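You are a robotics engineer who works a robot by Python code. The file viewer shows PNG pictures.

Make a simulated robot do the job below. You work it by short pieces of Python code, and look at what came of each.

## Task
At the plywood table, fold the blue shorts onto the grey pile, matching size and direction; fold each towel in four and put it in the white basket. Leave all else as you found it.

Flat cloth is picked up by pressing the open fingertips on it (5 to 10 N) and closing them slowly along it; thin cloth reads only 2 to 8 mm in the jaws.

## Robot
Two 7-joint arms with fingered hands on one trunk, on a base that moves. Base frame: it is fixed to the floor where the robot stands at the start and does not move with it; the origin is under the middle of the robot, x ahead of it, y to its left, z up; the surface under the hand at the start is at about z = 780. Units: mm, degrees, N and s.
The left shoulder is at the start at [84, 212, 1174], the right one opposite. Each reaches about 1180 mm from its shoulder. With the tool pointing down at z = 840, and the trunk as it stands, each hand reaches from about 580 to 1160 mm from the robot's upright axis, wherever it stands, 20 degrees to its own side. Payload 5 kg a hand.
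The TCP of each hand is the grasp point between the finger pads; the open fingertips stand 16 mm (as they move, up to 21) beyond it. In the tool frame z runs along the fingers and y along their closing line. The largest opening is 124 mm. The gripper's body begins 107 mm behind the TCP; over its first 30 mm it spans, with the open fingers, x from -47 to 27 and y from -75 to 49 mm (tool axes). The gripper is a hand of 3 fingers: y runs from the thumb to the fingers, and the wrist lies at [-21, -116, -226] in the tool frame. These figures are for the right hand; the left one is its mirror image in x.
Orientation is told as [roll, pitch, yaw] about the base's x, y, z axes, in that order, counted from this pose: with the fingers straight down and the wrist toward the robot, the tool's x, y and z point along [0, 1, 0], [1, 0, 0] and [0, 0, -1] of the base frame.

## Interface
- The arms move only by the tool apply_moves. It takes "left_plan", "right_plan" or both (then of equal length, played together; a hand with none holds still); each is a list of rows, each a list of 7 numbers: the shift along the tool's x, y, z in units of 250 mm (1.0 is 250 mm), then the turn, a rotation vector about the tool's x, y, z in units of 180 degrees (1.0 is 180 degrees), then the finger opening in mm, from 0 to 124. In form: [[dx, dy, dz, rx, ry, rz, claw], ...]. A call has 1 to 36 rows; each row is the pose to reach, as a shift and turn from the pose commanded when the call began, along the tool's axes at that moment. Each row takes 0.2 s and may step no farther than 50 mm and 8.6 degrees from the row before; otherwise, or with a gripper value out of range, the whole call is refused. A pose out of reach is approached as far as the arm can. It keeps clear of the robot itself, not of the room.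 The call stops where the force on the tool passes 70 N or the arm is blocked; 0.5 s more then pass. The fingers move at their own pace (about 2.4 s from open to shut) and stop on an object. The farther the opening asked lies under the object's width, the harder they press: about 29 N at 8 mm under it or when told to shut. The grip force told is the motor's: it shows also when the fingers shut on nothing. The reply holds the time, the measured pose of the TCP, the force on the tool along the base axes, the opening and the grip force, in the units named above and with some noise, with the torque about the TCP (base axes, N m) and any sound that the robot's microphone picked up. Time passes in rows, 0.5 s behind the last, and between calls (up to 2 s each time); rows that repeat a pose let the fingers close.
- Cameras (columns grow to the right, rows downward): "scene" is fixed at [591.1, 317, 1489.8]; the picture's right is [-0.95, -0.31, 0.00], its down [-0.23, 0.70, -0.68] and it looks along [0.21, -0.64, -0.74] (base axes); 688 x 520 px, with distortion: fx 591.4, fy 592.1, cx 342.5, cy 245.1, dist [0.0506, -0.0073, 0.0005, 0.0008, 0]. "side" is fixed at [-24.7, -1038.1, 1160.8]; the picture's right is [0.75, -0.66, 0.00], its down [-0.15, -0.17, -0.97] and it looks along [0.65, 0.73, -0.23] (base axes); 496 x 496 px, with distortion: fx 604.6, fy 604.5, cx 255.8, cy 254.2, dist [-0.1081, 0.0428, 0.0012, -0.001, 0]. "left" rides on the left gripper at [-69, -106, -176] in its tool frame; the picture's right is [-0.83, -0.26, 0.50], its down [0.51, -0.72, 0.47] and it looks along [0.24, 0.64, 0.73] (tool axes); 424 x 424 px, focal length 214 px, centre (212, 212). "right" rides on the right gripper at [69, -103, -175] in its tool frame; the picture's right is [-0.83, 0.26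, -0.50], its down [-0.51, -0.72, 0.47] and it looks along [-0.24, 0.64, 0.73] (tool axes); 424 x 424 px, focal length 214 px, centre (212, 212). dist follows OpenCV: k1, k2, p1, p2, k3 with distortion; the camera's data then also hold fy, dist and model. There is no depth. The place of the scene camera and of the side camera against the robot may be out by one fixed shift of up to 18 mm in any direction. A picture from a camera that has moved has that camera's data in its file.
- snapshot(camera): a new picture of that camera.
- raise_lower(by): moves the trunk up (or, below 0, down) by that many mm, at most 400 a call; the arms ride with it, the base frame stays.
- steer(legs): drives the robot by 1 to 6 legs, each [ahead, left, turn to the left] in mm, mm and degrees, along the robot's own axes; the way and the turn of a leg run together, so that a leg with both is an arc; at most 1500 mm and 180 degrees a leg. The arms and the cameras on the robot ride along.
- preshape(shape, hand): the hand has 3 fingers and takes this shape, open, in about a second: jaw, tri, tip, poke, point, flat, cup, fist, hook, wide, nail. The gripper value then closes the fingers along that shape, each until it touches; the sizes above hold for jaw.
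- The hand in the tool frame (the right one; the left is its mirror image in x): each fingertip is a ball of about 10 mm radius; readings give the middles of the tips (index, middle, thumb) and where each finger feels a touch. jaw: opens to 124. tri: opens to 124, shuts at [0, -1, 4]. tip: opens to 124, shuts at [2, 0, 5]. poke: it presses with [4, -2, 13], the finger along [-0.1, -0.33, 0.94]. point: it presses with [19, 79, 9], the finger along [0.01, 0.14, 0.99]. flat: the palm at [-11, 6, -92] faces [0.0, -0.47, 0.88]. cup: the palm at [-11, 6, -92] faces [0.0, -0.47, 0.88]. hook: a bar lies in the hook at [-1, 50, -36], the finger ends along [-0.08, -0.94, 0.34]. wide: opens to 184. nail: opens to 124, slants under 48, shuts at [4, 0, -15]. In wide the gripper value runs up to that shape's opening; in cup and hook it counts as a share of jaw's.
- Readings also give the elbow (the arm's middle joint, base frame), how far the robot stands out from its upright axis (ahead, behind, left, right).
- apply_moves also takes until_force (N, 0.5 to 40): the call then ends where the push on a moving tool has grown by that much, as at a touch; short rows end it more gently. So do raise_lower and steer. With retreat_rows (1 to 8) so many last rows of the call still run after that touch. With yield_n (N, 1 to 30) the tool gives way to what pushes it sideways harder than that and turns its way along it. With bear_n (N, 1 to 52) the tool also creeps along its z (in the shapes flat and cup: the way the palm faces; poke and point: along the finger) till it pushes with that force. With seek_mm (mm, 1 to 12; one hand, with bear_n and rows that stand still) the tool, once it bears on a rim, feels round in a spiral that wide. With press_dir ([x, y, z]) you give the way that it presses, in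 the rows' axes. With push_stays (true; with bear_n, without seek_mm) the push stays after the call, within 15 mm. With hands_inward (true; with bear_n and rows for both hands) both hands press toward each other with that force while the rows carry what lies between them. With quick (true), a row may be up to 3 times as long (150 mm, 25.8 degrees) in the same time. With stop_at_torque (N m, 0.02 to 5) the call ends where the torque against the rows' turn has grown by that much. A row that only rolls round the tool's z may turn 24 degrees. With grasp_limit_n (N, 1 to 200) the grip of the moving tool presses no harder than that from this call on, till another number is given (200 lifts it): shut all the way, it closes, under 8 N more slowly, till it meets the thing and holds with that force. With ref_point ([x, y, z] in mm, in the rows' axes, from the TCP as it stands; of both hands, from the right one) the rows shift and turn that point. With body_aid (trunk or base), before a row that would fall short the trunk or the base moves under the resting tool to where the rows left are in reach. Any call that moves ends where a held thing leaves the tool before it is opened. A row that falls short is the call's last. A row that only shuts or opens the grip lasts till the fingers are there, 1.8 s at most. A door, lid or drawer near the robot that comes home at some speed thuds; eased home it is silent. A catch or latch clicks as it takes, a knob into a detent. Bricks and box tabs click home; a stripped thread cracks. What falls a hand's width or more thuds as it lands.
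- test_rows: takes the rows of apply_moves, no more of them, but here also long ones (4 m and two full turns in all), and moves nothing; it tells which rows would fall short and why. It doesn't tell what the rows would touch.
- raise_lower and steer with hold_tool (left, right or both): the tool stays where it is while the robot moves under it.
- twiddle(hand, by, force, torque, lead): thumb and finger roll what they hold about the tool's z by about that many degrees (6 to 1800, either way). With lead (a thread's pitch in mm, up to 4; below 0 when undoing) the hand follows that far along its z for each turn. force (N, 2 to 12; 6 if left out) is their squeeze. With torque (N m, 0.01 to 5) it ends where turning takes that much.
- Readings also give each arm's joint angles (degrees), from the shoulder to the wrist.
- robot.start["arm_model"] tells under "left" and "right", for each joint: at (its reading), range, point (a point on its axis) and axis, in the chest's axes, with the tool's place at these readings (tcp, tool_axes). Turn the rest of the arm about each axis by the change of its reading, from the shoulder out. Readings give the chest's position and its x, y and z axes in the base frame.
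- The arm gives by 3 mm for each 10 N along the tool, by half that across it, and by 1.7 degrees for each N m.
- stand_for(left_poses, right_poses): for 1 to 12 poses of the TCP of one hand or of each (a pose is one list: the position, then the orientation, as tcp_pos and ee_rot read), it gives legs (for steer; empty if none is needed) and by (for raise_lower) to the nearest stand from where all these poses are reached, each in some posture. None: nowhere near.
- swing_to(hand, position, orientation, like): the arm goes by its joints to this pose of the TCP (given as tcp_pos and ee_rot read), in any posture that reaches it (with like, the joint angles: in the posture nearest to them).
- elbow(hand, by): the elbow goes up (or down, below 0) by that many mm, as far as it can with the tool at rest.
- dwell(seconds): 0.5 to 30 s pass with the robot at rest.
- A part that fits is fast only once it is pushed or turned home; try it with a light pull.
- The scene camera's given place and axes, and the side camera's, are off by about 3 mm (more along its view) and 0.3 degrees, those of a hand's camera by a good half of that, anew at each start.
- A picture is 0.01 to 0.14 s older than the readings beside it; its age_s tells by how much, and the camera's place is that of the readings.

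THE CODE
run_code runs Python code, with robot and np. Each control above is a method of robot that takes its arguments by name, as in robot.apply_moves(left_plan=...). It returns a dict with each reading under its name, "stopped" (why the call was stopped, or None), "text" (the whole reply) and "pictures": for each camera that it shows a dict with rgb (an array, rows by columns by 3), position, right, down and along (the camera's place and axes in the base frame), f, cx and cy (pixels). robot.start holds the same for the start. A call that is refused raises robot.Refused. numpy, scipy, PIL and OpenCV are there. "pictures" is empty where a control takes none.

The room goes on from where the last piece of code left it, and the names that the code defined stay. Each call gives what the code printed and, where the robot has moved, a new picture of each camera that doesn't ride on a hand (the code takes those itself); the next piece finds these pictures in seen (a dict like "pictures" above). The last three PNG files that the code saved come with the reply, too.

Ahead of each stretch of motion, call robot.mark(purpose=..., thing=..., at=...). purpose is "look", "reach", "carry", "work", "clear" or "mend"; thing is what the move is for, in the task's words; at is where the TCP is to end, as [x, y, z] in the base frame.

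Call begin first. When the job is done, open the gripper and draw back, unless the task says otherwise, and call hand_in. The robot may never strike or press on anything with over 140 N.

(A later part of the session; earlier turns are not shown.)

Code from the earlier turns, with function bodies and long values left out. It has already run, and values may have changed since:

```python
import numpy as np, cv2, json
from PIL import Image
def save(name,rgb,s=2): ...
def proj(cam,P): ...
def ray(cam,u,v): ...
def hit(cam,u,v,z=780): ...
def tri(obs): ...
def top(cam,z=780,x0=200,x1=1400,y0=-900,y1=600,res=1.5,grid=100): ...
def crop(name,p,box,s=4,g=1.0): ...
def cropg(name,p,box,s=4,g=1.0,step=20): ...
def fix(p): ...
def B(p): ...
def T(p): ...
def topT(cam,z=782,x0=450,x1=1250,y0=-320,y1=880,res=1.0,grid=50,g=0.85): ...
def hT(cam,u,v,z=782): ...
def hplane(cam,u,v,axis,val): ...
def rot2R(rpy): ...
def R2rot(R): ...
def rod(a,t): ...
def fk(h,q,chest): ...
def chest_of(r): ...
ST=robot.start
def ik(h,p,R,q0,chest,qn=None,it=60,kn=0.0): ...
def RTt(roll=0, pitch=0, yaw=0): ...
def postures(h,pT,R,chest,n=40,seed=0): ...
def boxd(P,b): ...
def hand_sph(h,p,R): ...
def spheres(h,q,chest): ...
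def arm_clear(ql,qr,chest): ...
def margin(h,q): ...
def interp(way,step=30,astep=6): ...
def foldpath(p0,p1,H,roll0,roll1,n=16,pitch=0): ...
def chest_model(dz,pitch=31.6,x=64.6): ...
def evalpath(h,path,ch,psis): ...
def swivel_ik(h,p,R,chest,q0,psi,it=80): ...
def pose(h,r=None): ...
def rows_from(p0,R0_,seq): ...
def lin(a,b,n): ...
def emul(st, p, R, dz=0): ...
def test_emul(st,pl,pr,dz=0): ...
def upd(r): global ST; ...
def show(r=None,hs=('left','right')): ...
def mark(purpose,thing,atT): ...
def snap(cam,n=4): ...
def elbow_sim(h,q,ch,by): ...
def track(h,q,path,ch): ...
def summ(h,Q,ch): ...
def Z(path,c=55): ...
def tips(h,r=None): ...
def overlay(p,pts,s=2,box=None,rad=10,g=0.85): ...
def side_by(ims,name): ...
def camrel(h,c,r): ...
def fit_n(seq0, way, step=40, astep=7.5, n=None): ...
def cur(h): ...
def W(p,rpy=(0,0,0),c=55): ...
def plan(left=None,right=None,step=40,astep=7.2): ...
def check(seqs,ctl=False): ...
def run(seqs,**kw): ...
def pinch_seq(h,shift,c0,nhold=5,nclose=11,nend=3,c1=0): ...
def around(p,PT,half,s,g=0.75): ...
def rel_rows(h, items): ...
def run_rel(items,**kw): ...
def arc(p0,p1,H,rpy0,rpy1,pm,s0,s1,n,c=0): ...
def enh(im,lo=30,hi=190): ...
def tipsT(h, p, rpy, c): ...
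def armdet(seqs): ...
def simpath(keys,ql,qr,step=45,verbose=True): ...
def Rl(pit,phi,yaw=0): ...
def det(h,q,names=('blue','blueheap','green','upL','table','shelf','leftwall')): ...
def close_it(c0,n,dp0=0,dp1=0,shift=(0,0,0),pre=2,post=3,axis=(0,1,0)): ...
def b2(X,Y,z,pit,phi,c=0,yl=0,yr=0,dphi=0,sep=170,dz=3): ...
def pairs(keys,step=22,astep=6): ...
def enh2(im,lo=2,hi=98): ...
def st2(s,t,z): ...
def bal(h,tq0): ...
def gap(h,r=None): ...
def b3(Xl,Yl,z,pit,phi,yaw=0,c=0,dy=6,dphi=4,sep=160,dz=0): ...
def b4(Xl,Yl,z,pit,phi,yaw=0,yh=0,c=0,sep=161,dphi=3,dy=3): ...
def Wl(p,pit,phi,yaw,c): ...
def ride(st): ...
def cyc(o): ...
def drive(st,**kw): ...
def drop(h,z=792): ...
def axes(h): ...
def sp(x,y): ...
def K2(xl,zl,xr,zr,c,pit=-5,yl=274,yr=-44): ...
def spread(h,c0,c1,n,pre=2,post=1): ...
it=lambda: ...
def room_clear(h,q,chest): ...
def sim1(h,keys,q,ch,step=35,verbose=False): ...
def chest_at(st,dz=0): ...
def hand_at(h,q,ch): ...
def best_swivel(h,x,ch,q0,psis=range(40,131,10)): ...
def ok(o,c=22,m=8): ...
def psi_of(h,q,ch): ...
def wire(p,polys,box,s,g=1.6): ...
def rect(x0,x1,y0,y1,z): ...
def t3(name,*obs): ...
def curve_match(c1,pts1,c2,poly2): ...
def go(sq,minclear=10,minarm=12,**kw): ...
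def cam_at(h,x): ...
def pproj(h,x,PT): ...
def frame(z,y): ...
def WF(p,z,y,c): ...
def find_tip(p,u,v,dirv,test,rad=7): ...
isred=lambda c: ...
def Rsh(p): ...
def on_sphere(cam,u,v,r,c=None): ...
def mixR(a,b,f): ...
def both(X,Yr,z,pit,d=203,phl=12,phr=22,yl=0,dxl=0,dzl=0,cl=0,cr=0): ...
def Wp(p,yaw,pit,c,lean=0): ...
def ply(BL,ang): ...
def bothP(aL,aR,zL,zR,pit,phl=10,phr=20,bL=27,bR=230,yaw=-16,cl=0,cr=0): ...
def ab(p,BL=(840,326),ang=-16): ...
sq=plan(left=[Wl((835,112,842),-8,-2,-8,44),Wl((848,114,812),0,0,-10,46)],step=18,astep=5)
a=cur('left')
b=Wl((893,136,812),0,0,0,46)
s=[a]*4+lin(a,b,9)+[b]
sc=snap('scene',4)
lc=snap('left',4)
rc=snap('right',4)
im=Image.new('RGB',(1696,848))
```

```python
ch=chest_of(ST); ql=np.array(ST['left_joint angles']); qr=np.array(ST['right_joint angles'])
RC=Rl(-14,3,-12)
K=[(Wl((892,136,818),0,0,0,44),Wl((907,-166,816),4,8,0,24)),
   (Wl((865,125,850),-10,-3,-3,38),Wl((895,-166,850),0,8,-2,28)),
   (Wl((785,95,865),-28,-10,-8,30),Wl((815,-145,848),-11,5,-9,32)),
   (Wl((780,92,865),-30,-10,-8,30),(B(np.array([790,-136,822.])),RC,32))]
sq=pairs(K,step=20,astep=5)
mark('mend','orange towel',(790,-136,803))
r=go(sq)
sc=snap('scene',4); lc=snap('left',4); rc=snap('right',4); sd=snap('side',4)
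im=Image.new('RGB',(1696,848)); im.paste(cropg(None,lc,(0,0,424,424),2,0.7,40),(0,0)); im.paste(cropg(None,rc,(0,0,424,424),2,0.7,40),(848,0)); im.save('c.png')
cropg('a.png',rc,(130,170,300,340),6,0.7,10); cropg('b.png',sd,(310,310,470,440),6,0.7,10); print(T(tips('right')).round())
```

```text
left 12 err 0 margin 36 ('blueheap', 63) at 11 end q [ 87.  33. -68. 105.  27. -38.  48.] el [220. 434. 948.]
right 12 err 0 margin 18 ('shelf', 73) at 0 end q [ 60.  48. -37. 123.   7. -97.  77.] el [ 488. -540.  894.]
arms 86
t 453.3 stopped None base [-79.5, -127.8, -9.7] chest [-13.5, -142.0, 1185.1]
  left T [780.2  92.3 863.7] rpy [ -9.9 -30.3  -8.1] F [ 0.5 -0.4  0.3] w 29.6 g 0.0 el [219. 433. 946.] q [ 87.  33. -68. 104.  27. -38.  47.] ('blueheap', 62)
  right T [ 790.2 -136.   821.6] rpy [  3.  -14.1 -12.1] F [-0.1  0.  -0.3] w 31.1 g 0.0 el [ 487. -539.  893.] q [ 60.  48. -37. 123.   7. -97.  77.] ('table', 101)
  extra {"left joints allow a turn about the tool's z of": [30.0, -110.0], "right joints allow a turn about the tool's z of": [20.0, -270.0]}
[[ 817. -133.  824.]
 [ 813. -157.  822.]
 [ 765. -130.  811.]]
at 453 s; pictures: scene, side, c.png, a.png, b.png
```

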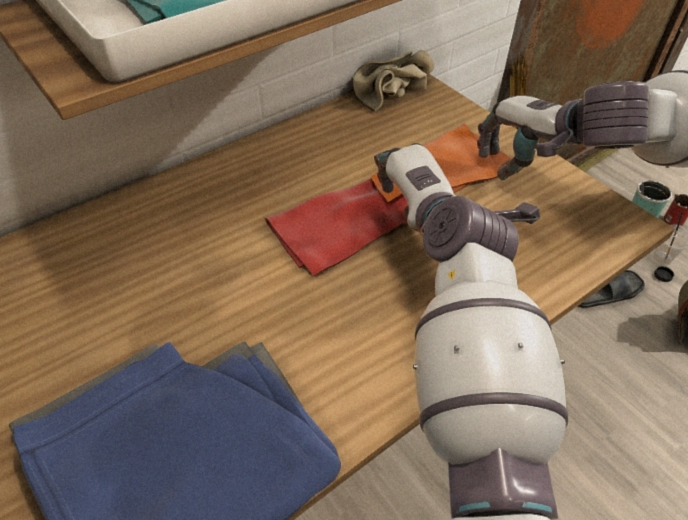

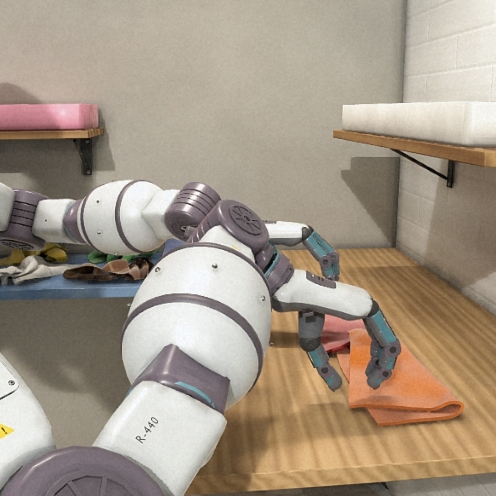

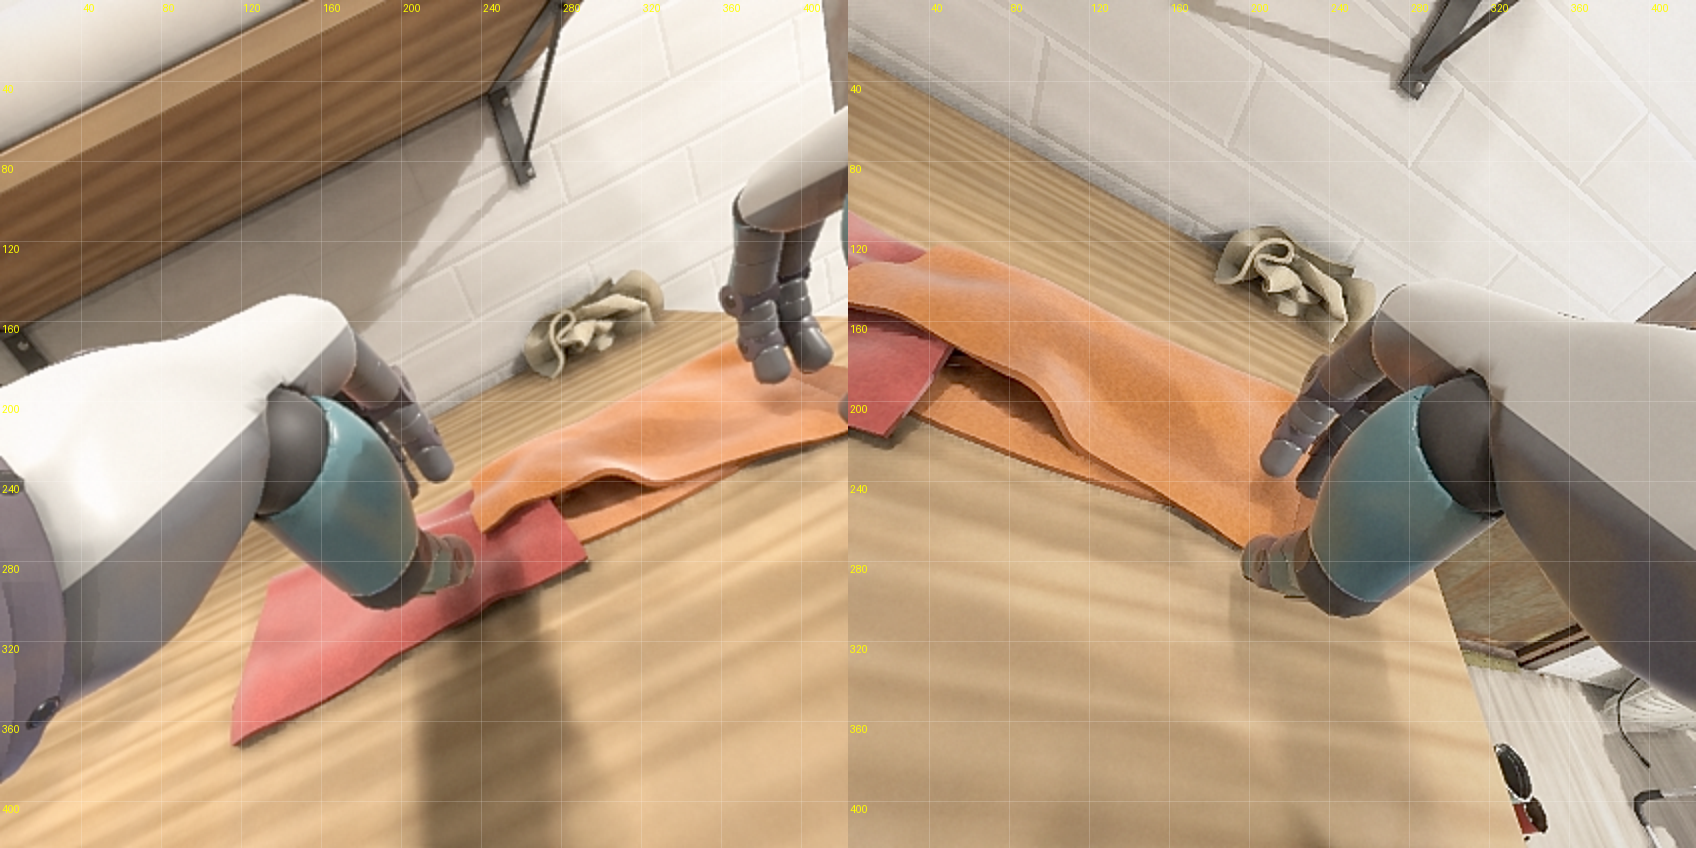

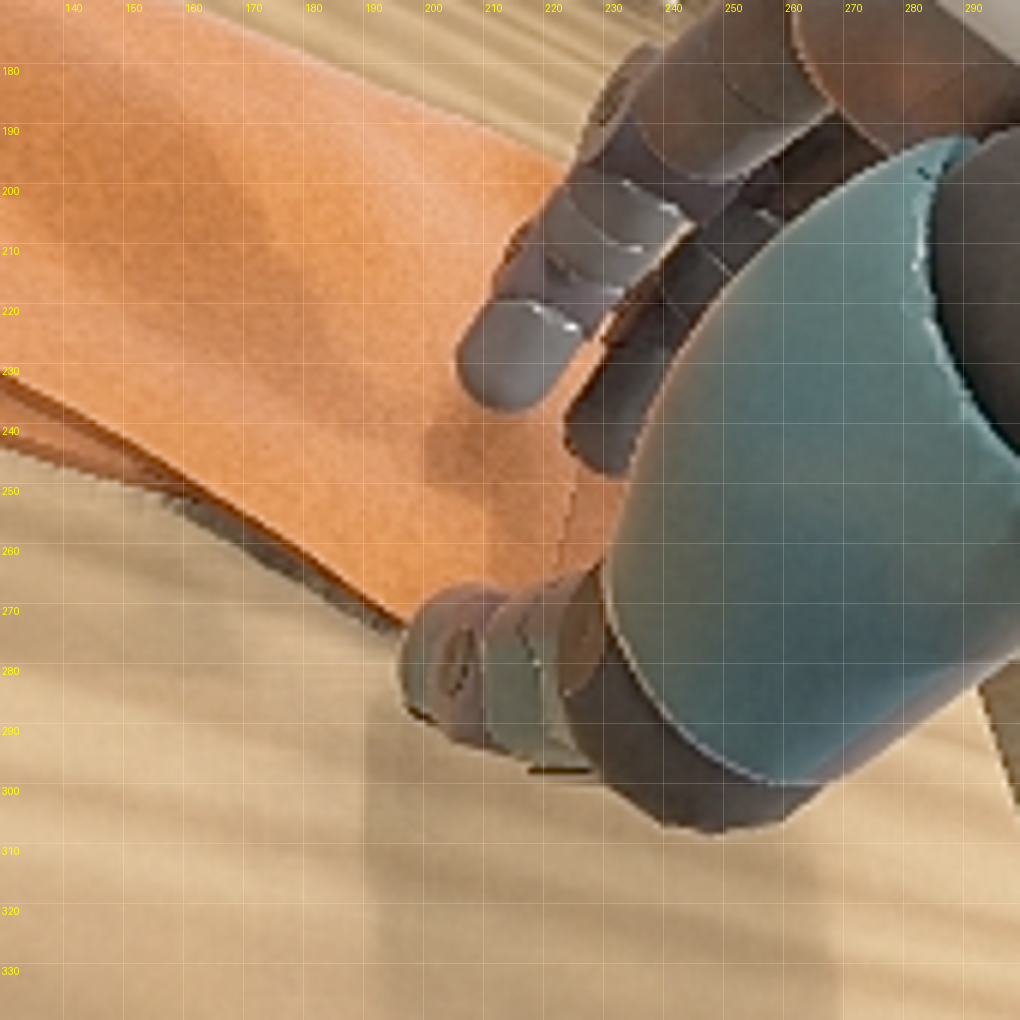

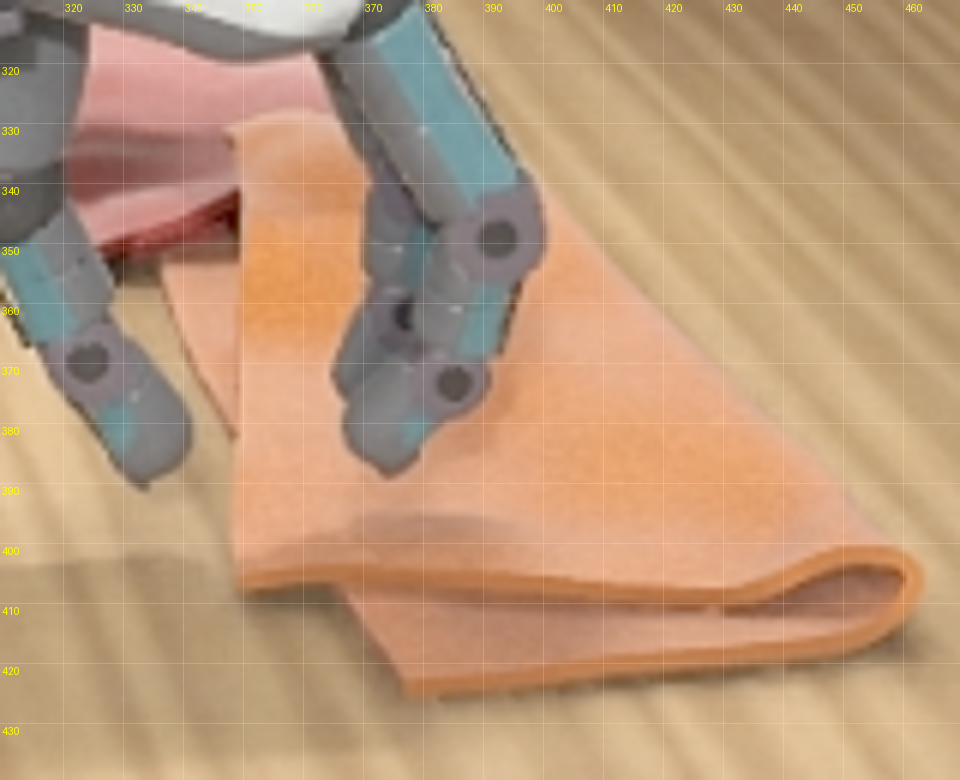

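```python
RC=Rl(-10,2,-10)
a=(B(np.array([798,-133,808.])),RC,40)
mark('reach','orange towel',(800,-133,801))
r=go({'right':lin(cur('right'),a,3)})
tq0=T(ST['right_wrist_torque'])
r=run_rel({'right':[([0,0,0],np.zeros(3),40)]*3+close_it(40,8,0,0,shift=(8,-1,0),pre=0,post=3)},bear_n=3.5)
print(gap('right'))
rc=snap('right',4); sd=snap('side',4)
cropg('a.png',rc,(130,170,300,340),6,0.7,10); cropg('b.png',sd,(310,310,470,440),6,0.7,10)
```

```text
right 3 err 0 margin 18 ('table', 91) at 2 end q [ 61.  48. -36. 120.  11. -96.  74.] el [ 491. -535.  894.]
arms 89
t 454.3 stopped None base [-79.5, -127.8, -9.7] chest [-13.2, -141.7, 1185.1]
  right T [ 798.3 -132.9  807.1] rpy [  1.9 -10.1 -10.2] F [-0.2 -0.   0.3] w 38.9 g 0.1 el [ 491. -534.  892.] q [ 61.  48. -36. 120.  11. -96.  74.] ('table', 91)
  extra {"right joints allow a turn about the tool's z of": [30.0, -260.0]}
t 458.6 stopped None base [-79.5, -127.8, -9.6] chest [-13.8, -141.3, 1185.0]
  right T [ 807.7 -133.7  800.6] rpy [  1.9 -10.3 -10.2] F [0.4 1.  4. ] w 0.7 g 28.8 el [ 491. -533.  890.] q [ 60.  47. -36. 118.  11. -94.  74.] ('table', 84)
  extra {'left_mean force': [0.11, -0.69, 0.14], 'right_mean force': [0.05, 0.33, 3.74], "right joints allow a turn about the tool's z of": [30.0, -260.0]}
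   tq [-3.7  3.5  0. ] tips [[10.2, 2.2, 2.2], [-14.8, 7.8, 3.6], [1.3, -6.8, 1.1]]
[ 9.  14.6]
at 459 s; pictures: scene, side, a.png, b.png
```

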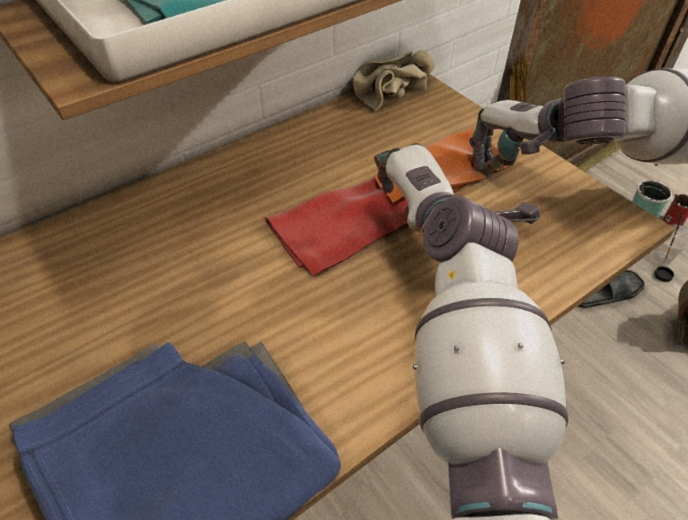

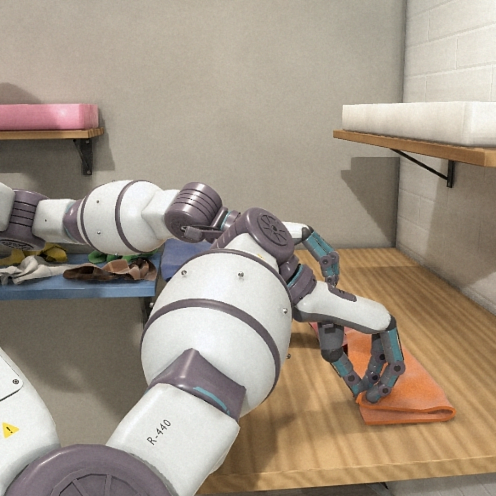

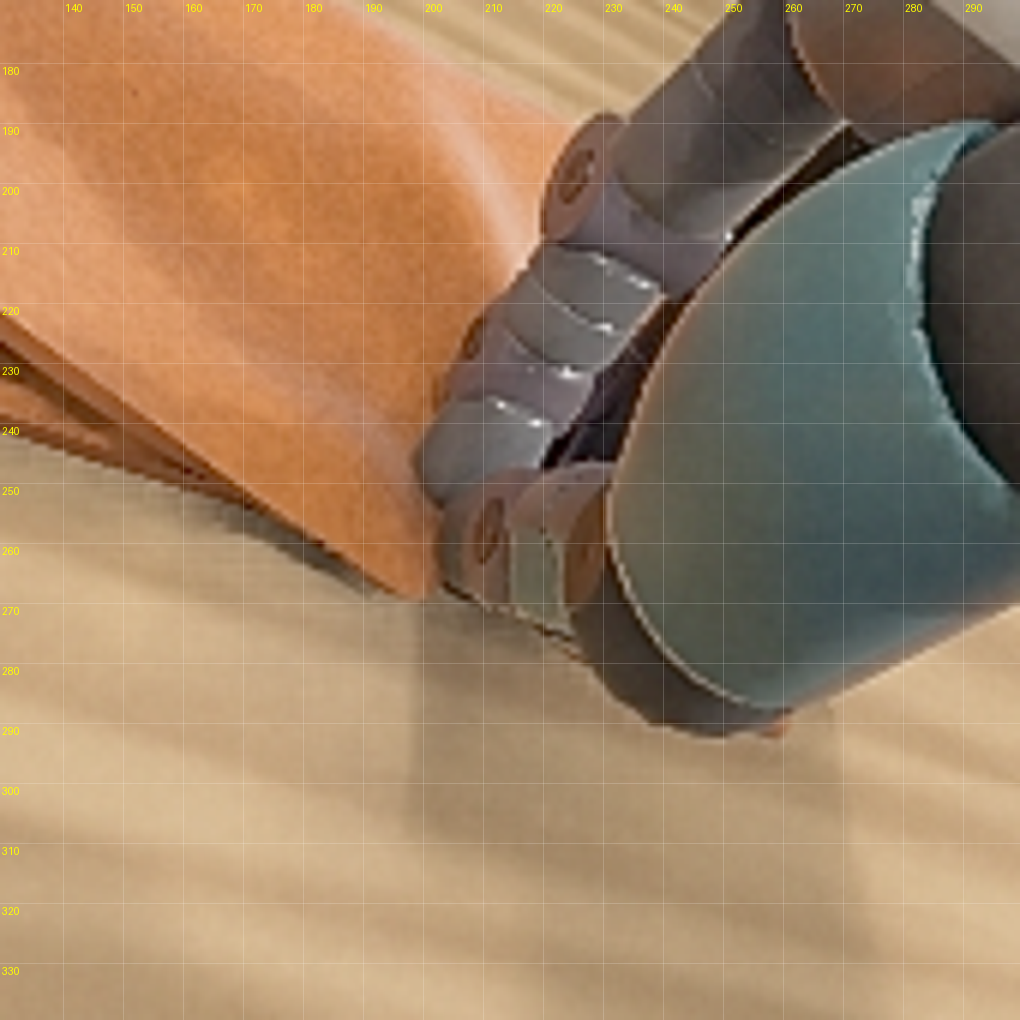

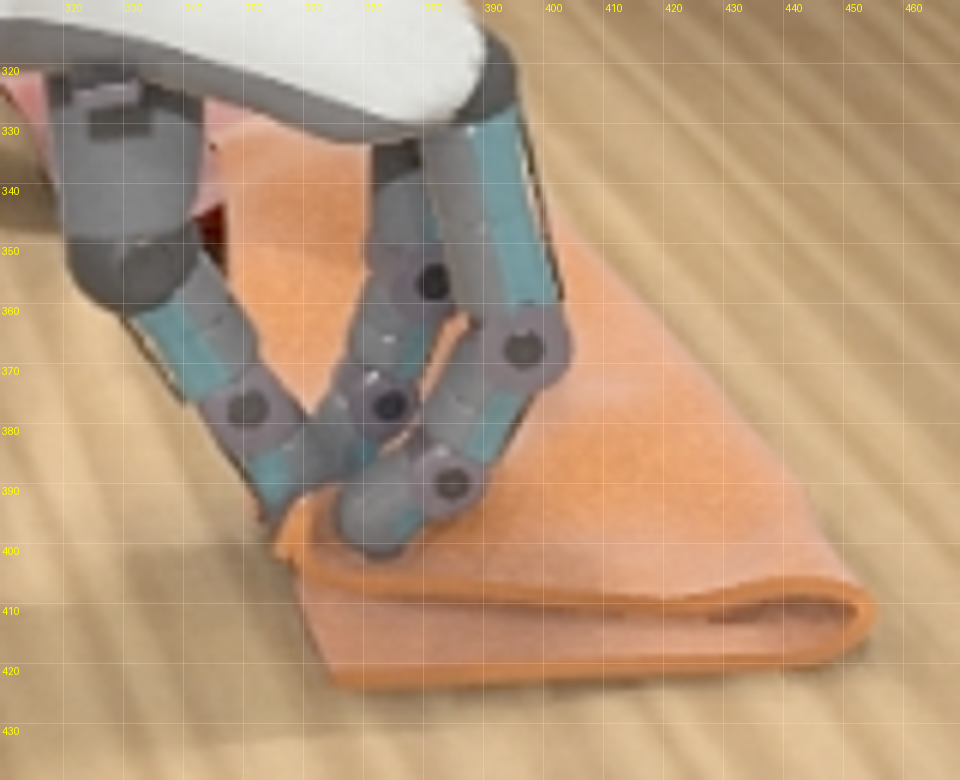

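```python
sq=plan(right=[Wl((808,-140,826),-14,4,-8,0),Wl((820,-165,858),-18,8,-4,0)],step=9,astep=3)
mark('mend','orange towel',(820,-165,858))
r=go(sq); print(gap('right'))
sc=snap('scene',4); lc=snap('left',4); rc=snap('right',4); sd=snap('side',4)
im=Image.new('RGB',(1696,848)); im.paste(cropg(None,lc,(0,0,424,424),2,0.7,40),(0,0)); im.paste(cropg(None,rc,(0,0,424,424),2,0.7,40),(848,0)); im.save('c.png')
cropg('b.png',sd,(310,290,470,440),6,0.7,10)
```

```text
right 10 err 0 margin 20 ('table', 90) at 0 end q [ 56.  57. -30. 124.  13. -81.  74.] el [ 468. -602.  935.]
arms 102
t 461.3 stopped None base [-79.5, -127.8, -9.6] chest [-13.5, -141.7, 1185.4]
  right T [ 820.3 -164.7  855.3] rpy [  8.  -17.6  -3.8] F [0.3 0.7 0.2] w 0.0 g 29.0 el [ 468. -602.  934.] q [ 56.  57. -30. 124.  14. -80.  74.] ('table', 137)
  extra {"right joints allow a turn about the tool's z of": [50.0, -250.0]}
[ 6.5 12.8]
at 461 s; pictures: scene, side, c.png, b.png
```

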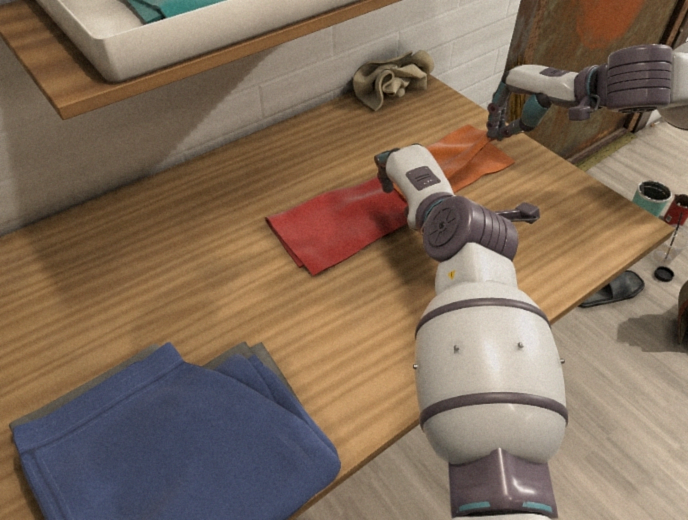

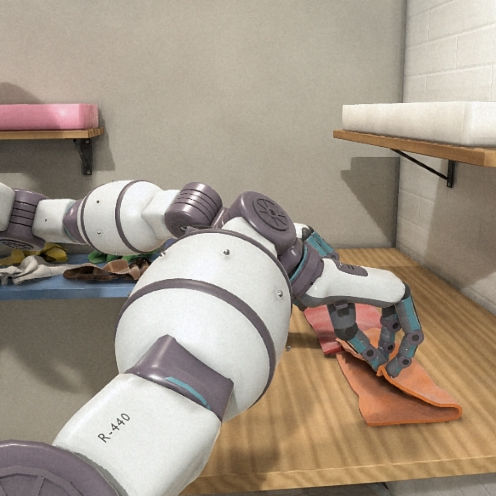

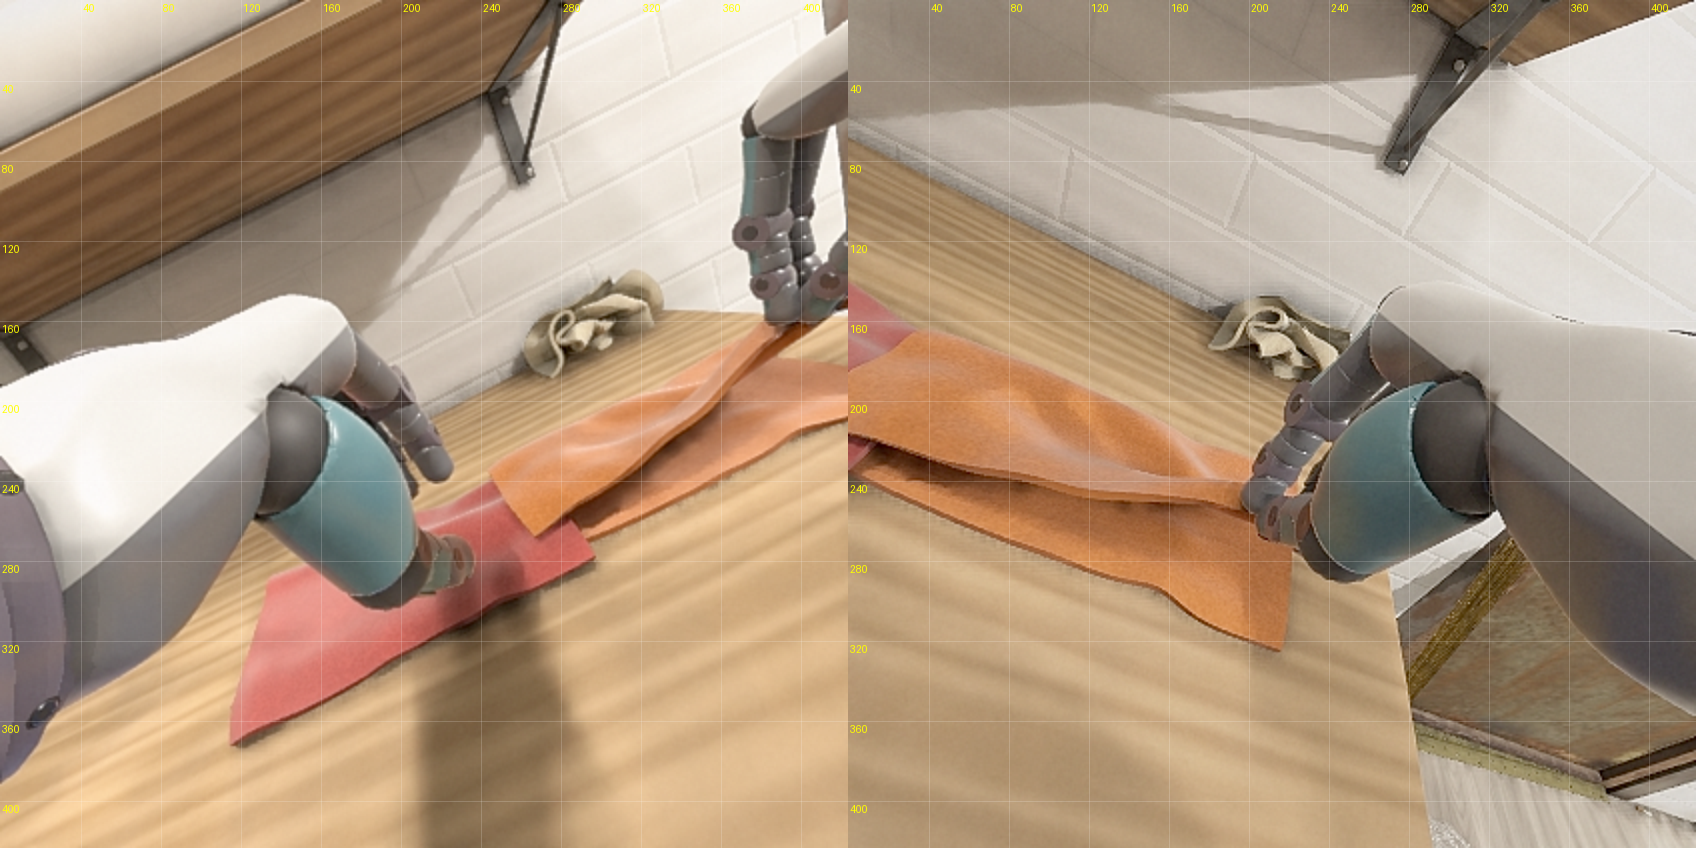

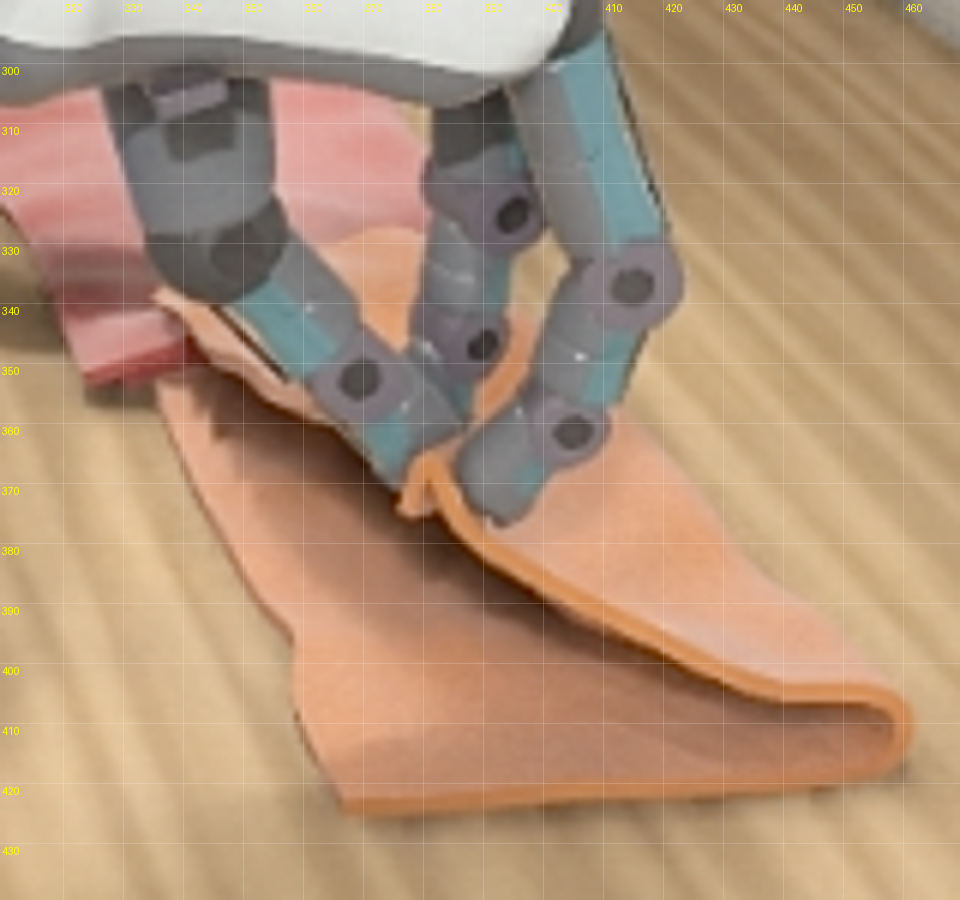

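```python
print('C2',hT(lc,267,268,798).round(),hT(sd,335,339,798).round(),'foldL',hT(lc,244,234,808).round(),hT(rc,32,166,808).round())
t3('C2',(lc,267,268),(sd,335,339)); t3('foldL',(lc,244,234),(rc,32,166))
print('fold rc',[hT(rc,u,v,798).round() for u,v in [(70,178),(120,197),(170,217),(200,229)]],'sd',hplane(sd,461,410,1,-190).round())
print('hem rc',[hT(rc,u,v,784).round() for u,v in [(2,237),(60,263),(120,286),(156,296),(185,314),(216,325)]],'lc',[hT(lc,u,v,784).round() for u,v in [(294,271),(340,246)]])
print('red lc',hT(lc,298,279,787).round(),hT(lc,286,260,792).round(),hT(lc,116,373,786).round())
cropg('a.png',lc,(200,170,400,320),6,0.6,10); cropg('b.png',rc,(0,140,230,330),5,0.6,10)
```

```text
C2 [804.  49. 798.] [814.  57. 798.] foldL [888.  46. 808.] [889.  58. 808.]
C2 [810.  49. 798.] [[np.float64(-2.0), np.float64(-2.6)], [np.float64(-1.4), np.float64(1.8)]]
foldL [877.  48. 816.] [[np.float64(-0.9), np.float64(-0.9)], [np.float64(-0.1), np.float64(1.8)]]
fold rc [array([909.,  25., 798.]), array([913., -39., 798.]), array([ 916., -111.,  798.]), array([ 918., -159.,  798.])] sd [ 927. -190.  787.]
hem rc [array([807.,  24., 784.]), array([802., -33., 784.]), array([800., -93., 784.]), array([ 803., -130.,  784.]), array([ 794., -165.,  784.]), array([ 794., -201.,  784.])] lc [array([794.,  22., 784.]), array([794., -41., 784.])]
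red lc [777.  26. 787.] [808.  22. 792.] [782. 255. 786.]
at 461 s; pictures: a.png, b.png
```

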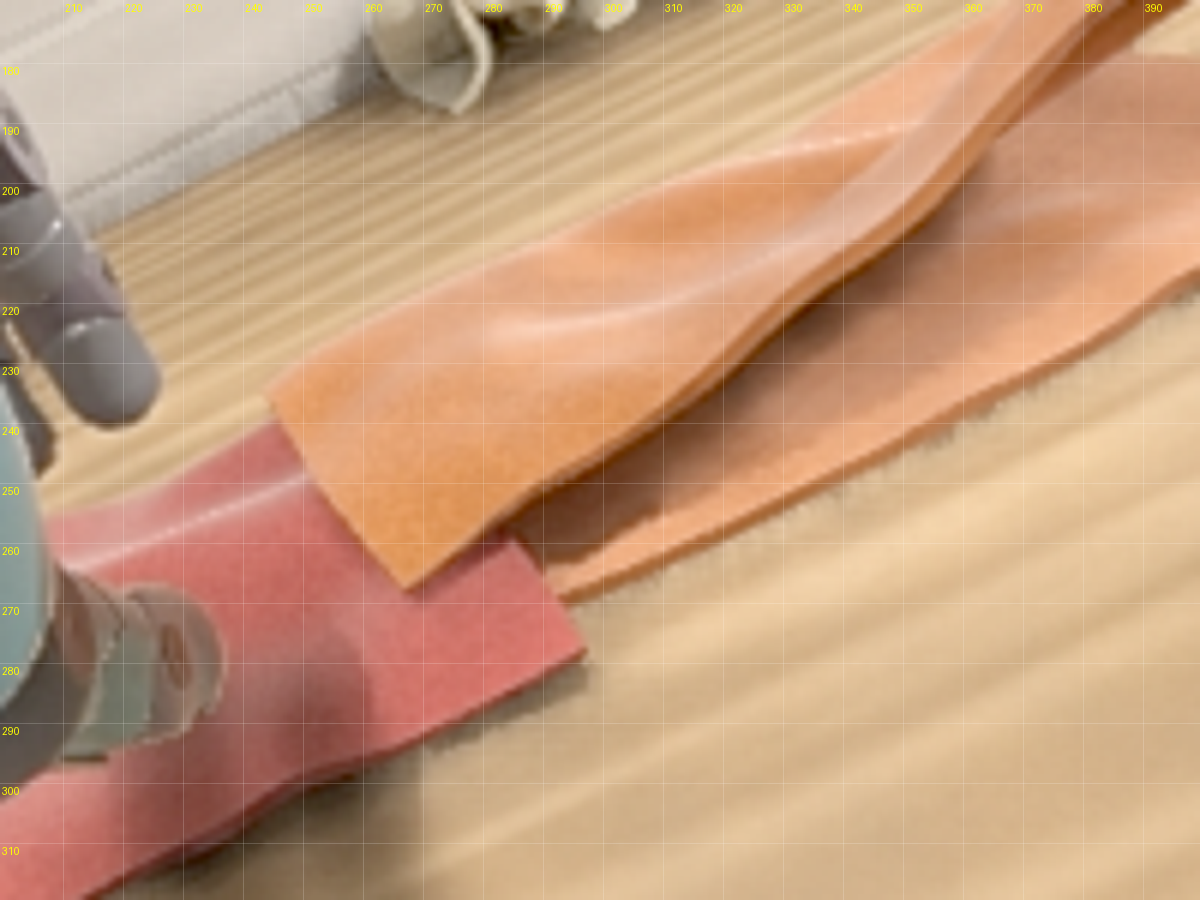

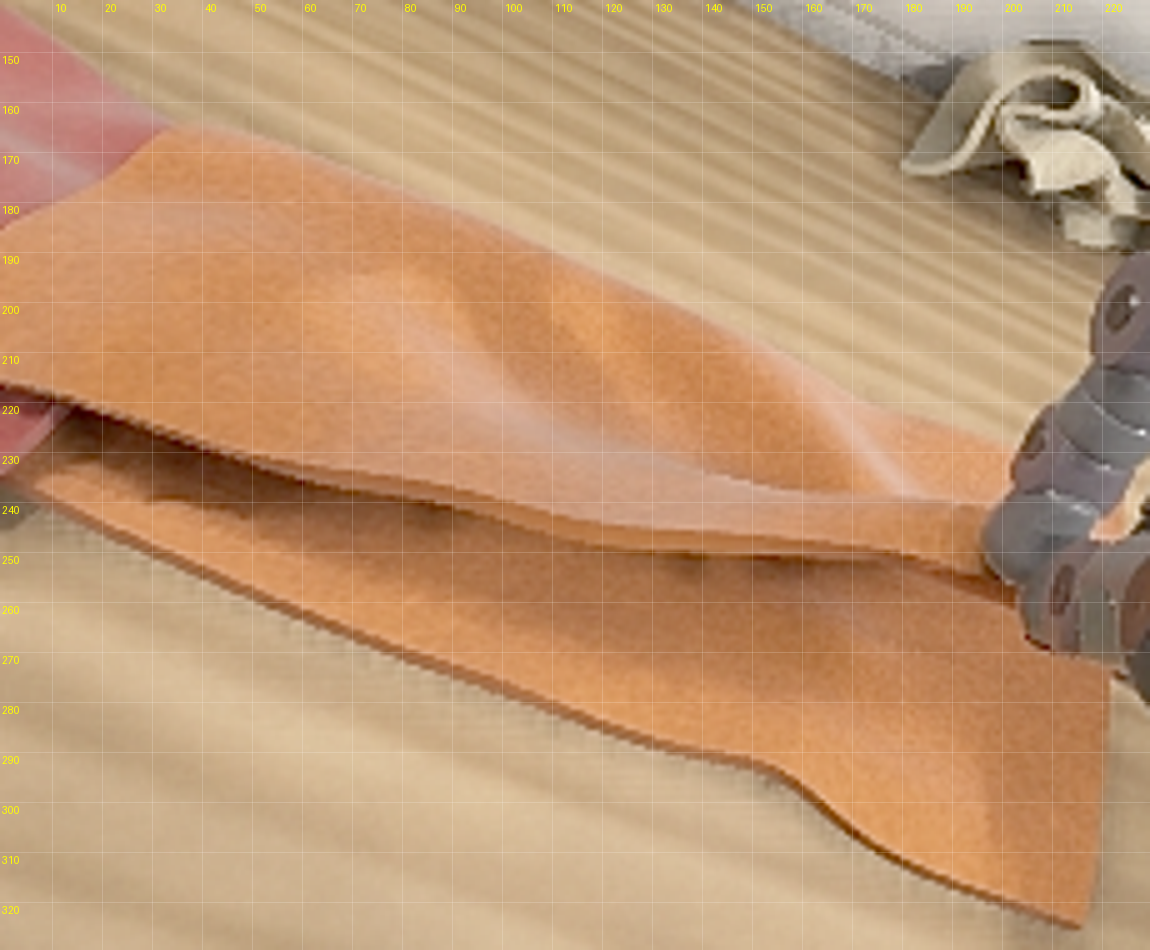

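```python
k1=Wl((812,-177,828),-18,6,-2,0); k2=Wl((807,-179,809),-18,4,0,0); k3=Wl((803,-179,812),-18,4,0,22); k4=Wl((790,-176,850),-15,4,0,34)
s=lin(cur('right'),k1,3)+lin(k1,k2,2)+[k2]+lin(k2,k3,3)+lin(k3,k4,3)
mark('mend','orange towel',(807,-179,809))
r=go({'right':s})
sc=snap('scene',4); lc=snap('left',4); rc=snap('right',4); sd=snap('side',4)
im=Image.new('RGB',(1696,848)); im.paste(cropg(None,lc,(0,0,424,424),2,0.7,40),(0,0)); im.paste(cropg(None,rc,(0,0,424,424),2,0.7,40),(848,0)); im.save('c.png')
cropg('b.png',sd,(310,290,470,440),6,0.7,10); cropg('a.png',sc,(250,100,530,290),4,0.7,20)
```

```text
right 12 err 0 margin 17 ('table', 93) at 4 end q [ 55.  59. -30. 127.  17. -82.  71.] el [ 464. -618.  949.]
arms 150
t 464.2 stopped None base [-79.5, -127.8, -9.7] chest [-13.3, -142.0, 1184.4]
  right T [ 789.9 -176.9  850.6] rpy [  3.9 -15.1  -0.1] F [0.3 0.1 0. ] w 39.2 g 0.0 el [ 463. -618.  948.] q [ 55.  59. -30. 127.  17. -83.  71.] ('table', 134)
  extra {"right joints allow a turn about the tool's z of": [40.0, -250.0]}
at 465 s; pictures: scene, side, c.png, b.png, a.png
```

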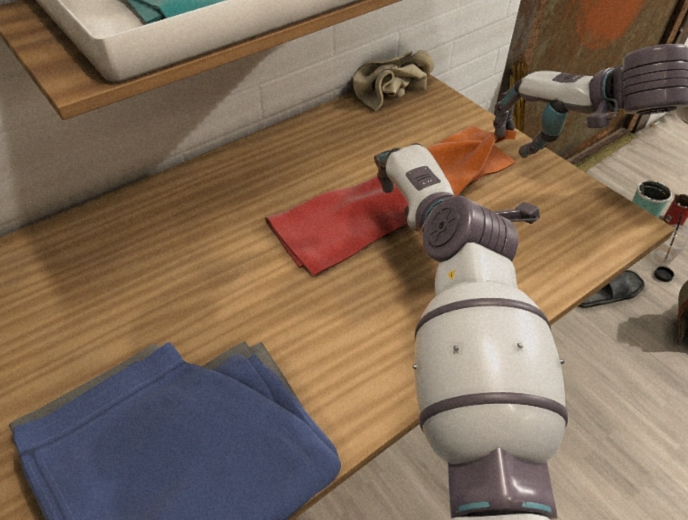

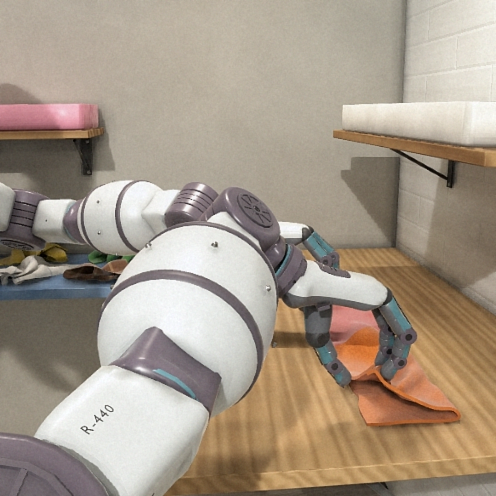

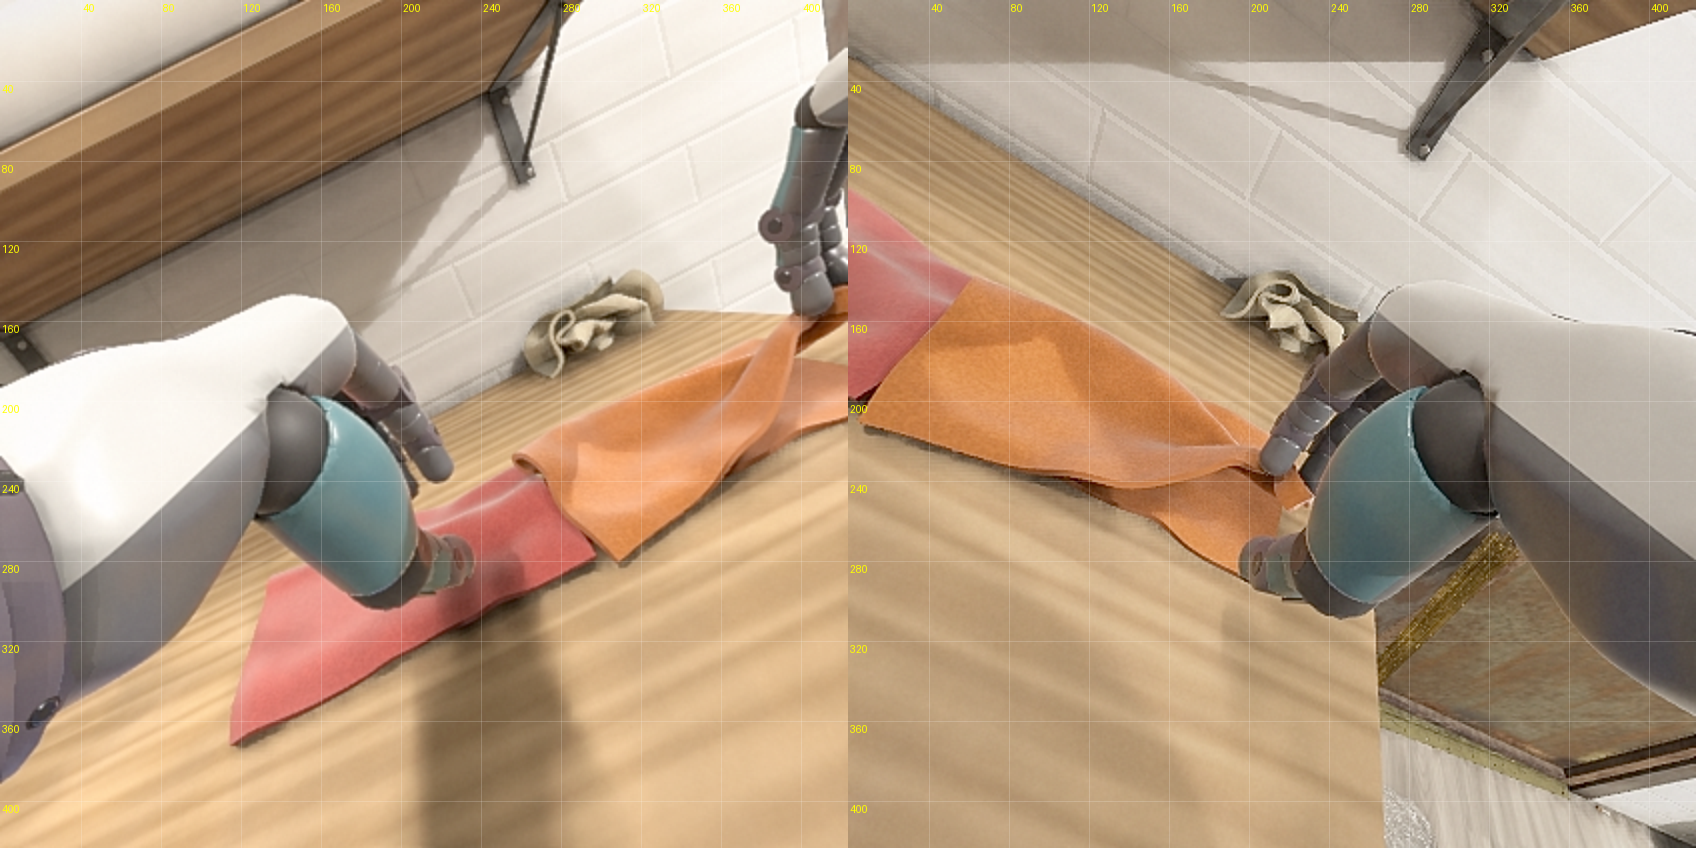

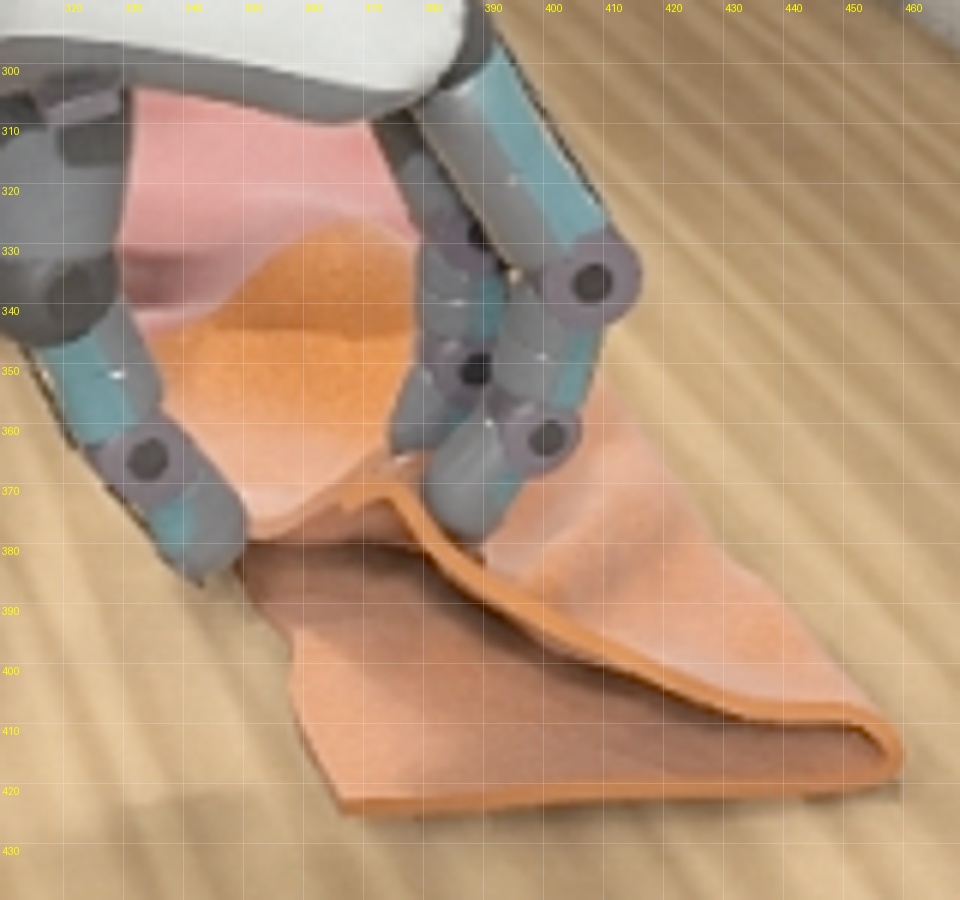

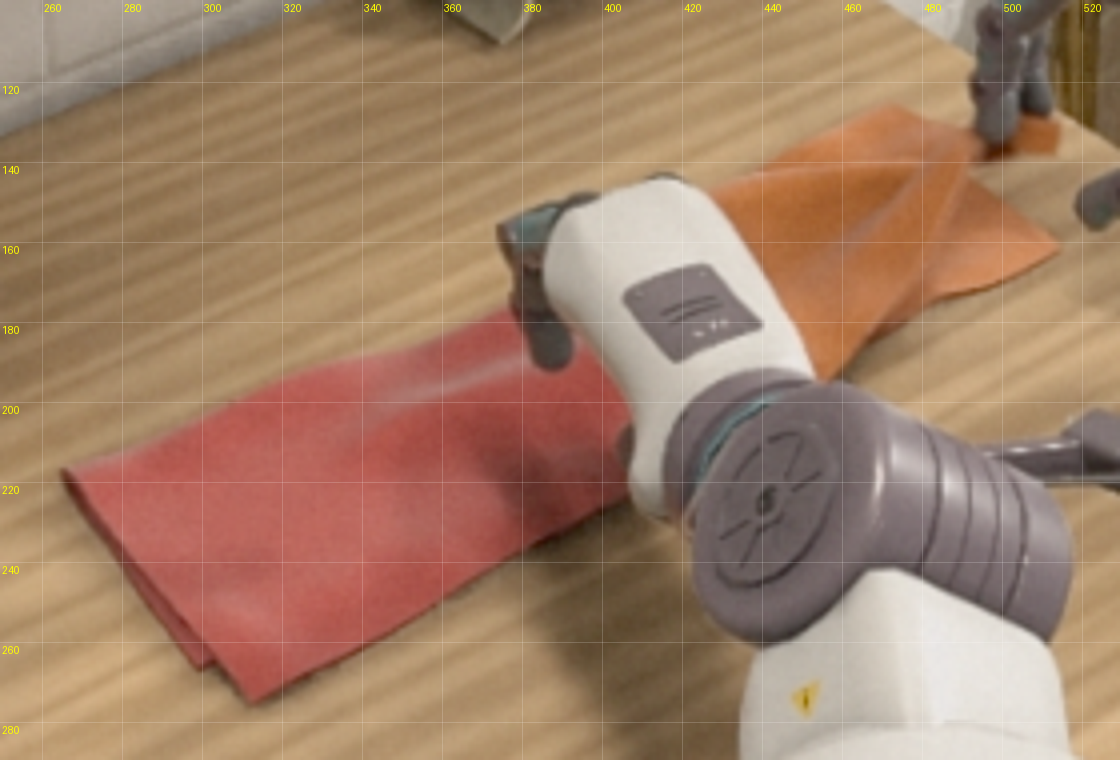

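```python
sc=snap('scene',8); lc=snap('left',8); rc=snap('right',8); sd=snap('side',8)
im=Image.new('RGB',(1500,1400))
im.paste(cropg(None,rc,(180,195,250,265),10,0.6,0),(0,0)); im.paste(cropg(None,lc,(360,115,424,185),10,0.6,0),(750,0))
im.paste(cropg(None,sd,(345,335,415,405),10,0.6,0),(0,700)); im.paste(cropg(None,sc,(465,95,535,165),10,0.6,0),(750,700)); im.save('a.png')
print(T(tips('right')).round(),ST['right_fingertips'],ST.get('right_touch'))
```

```text
[[ 822. -169.  856.]
 [ 821. -192.  854.]
 [ 764. -177.  840.]] [[7.7, 32.4, 3.7], [-15.6, 30.9, 3.4], [-0.5, -27.4, 3.6]] None
at 465 s; pictures: a.png
```

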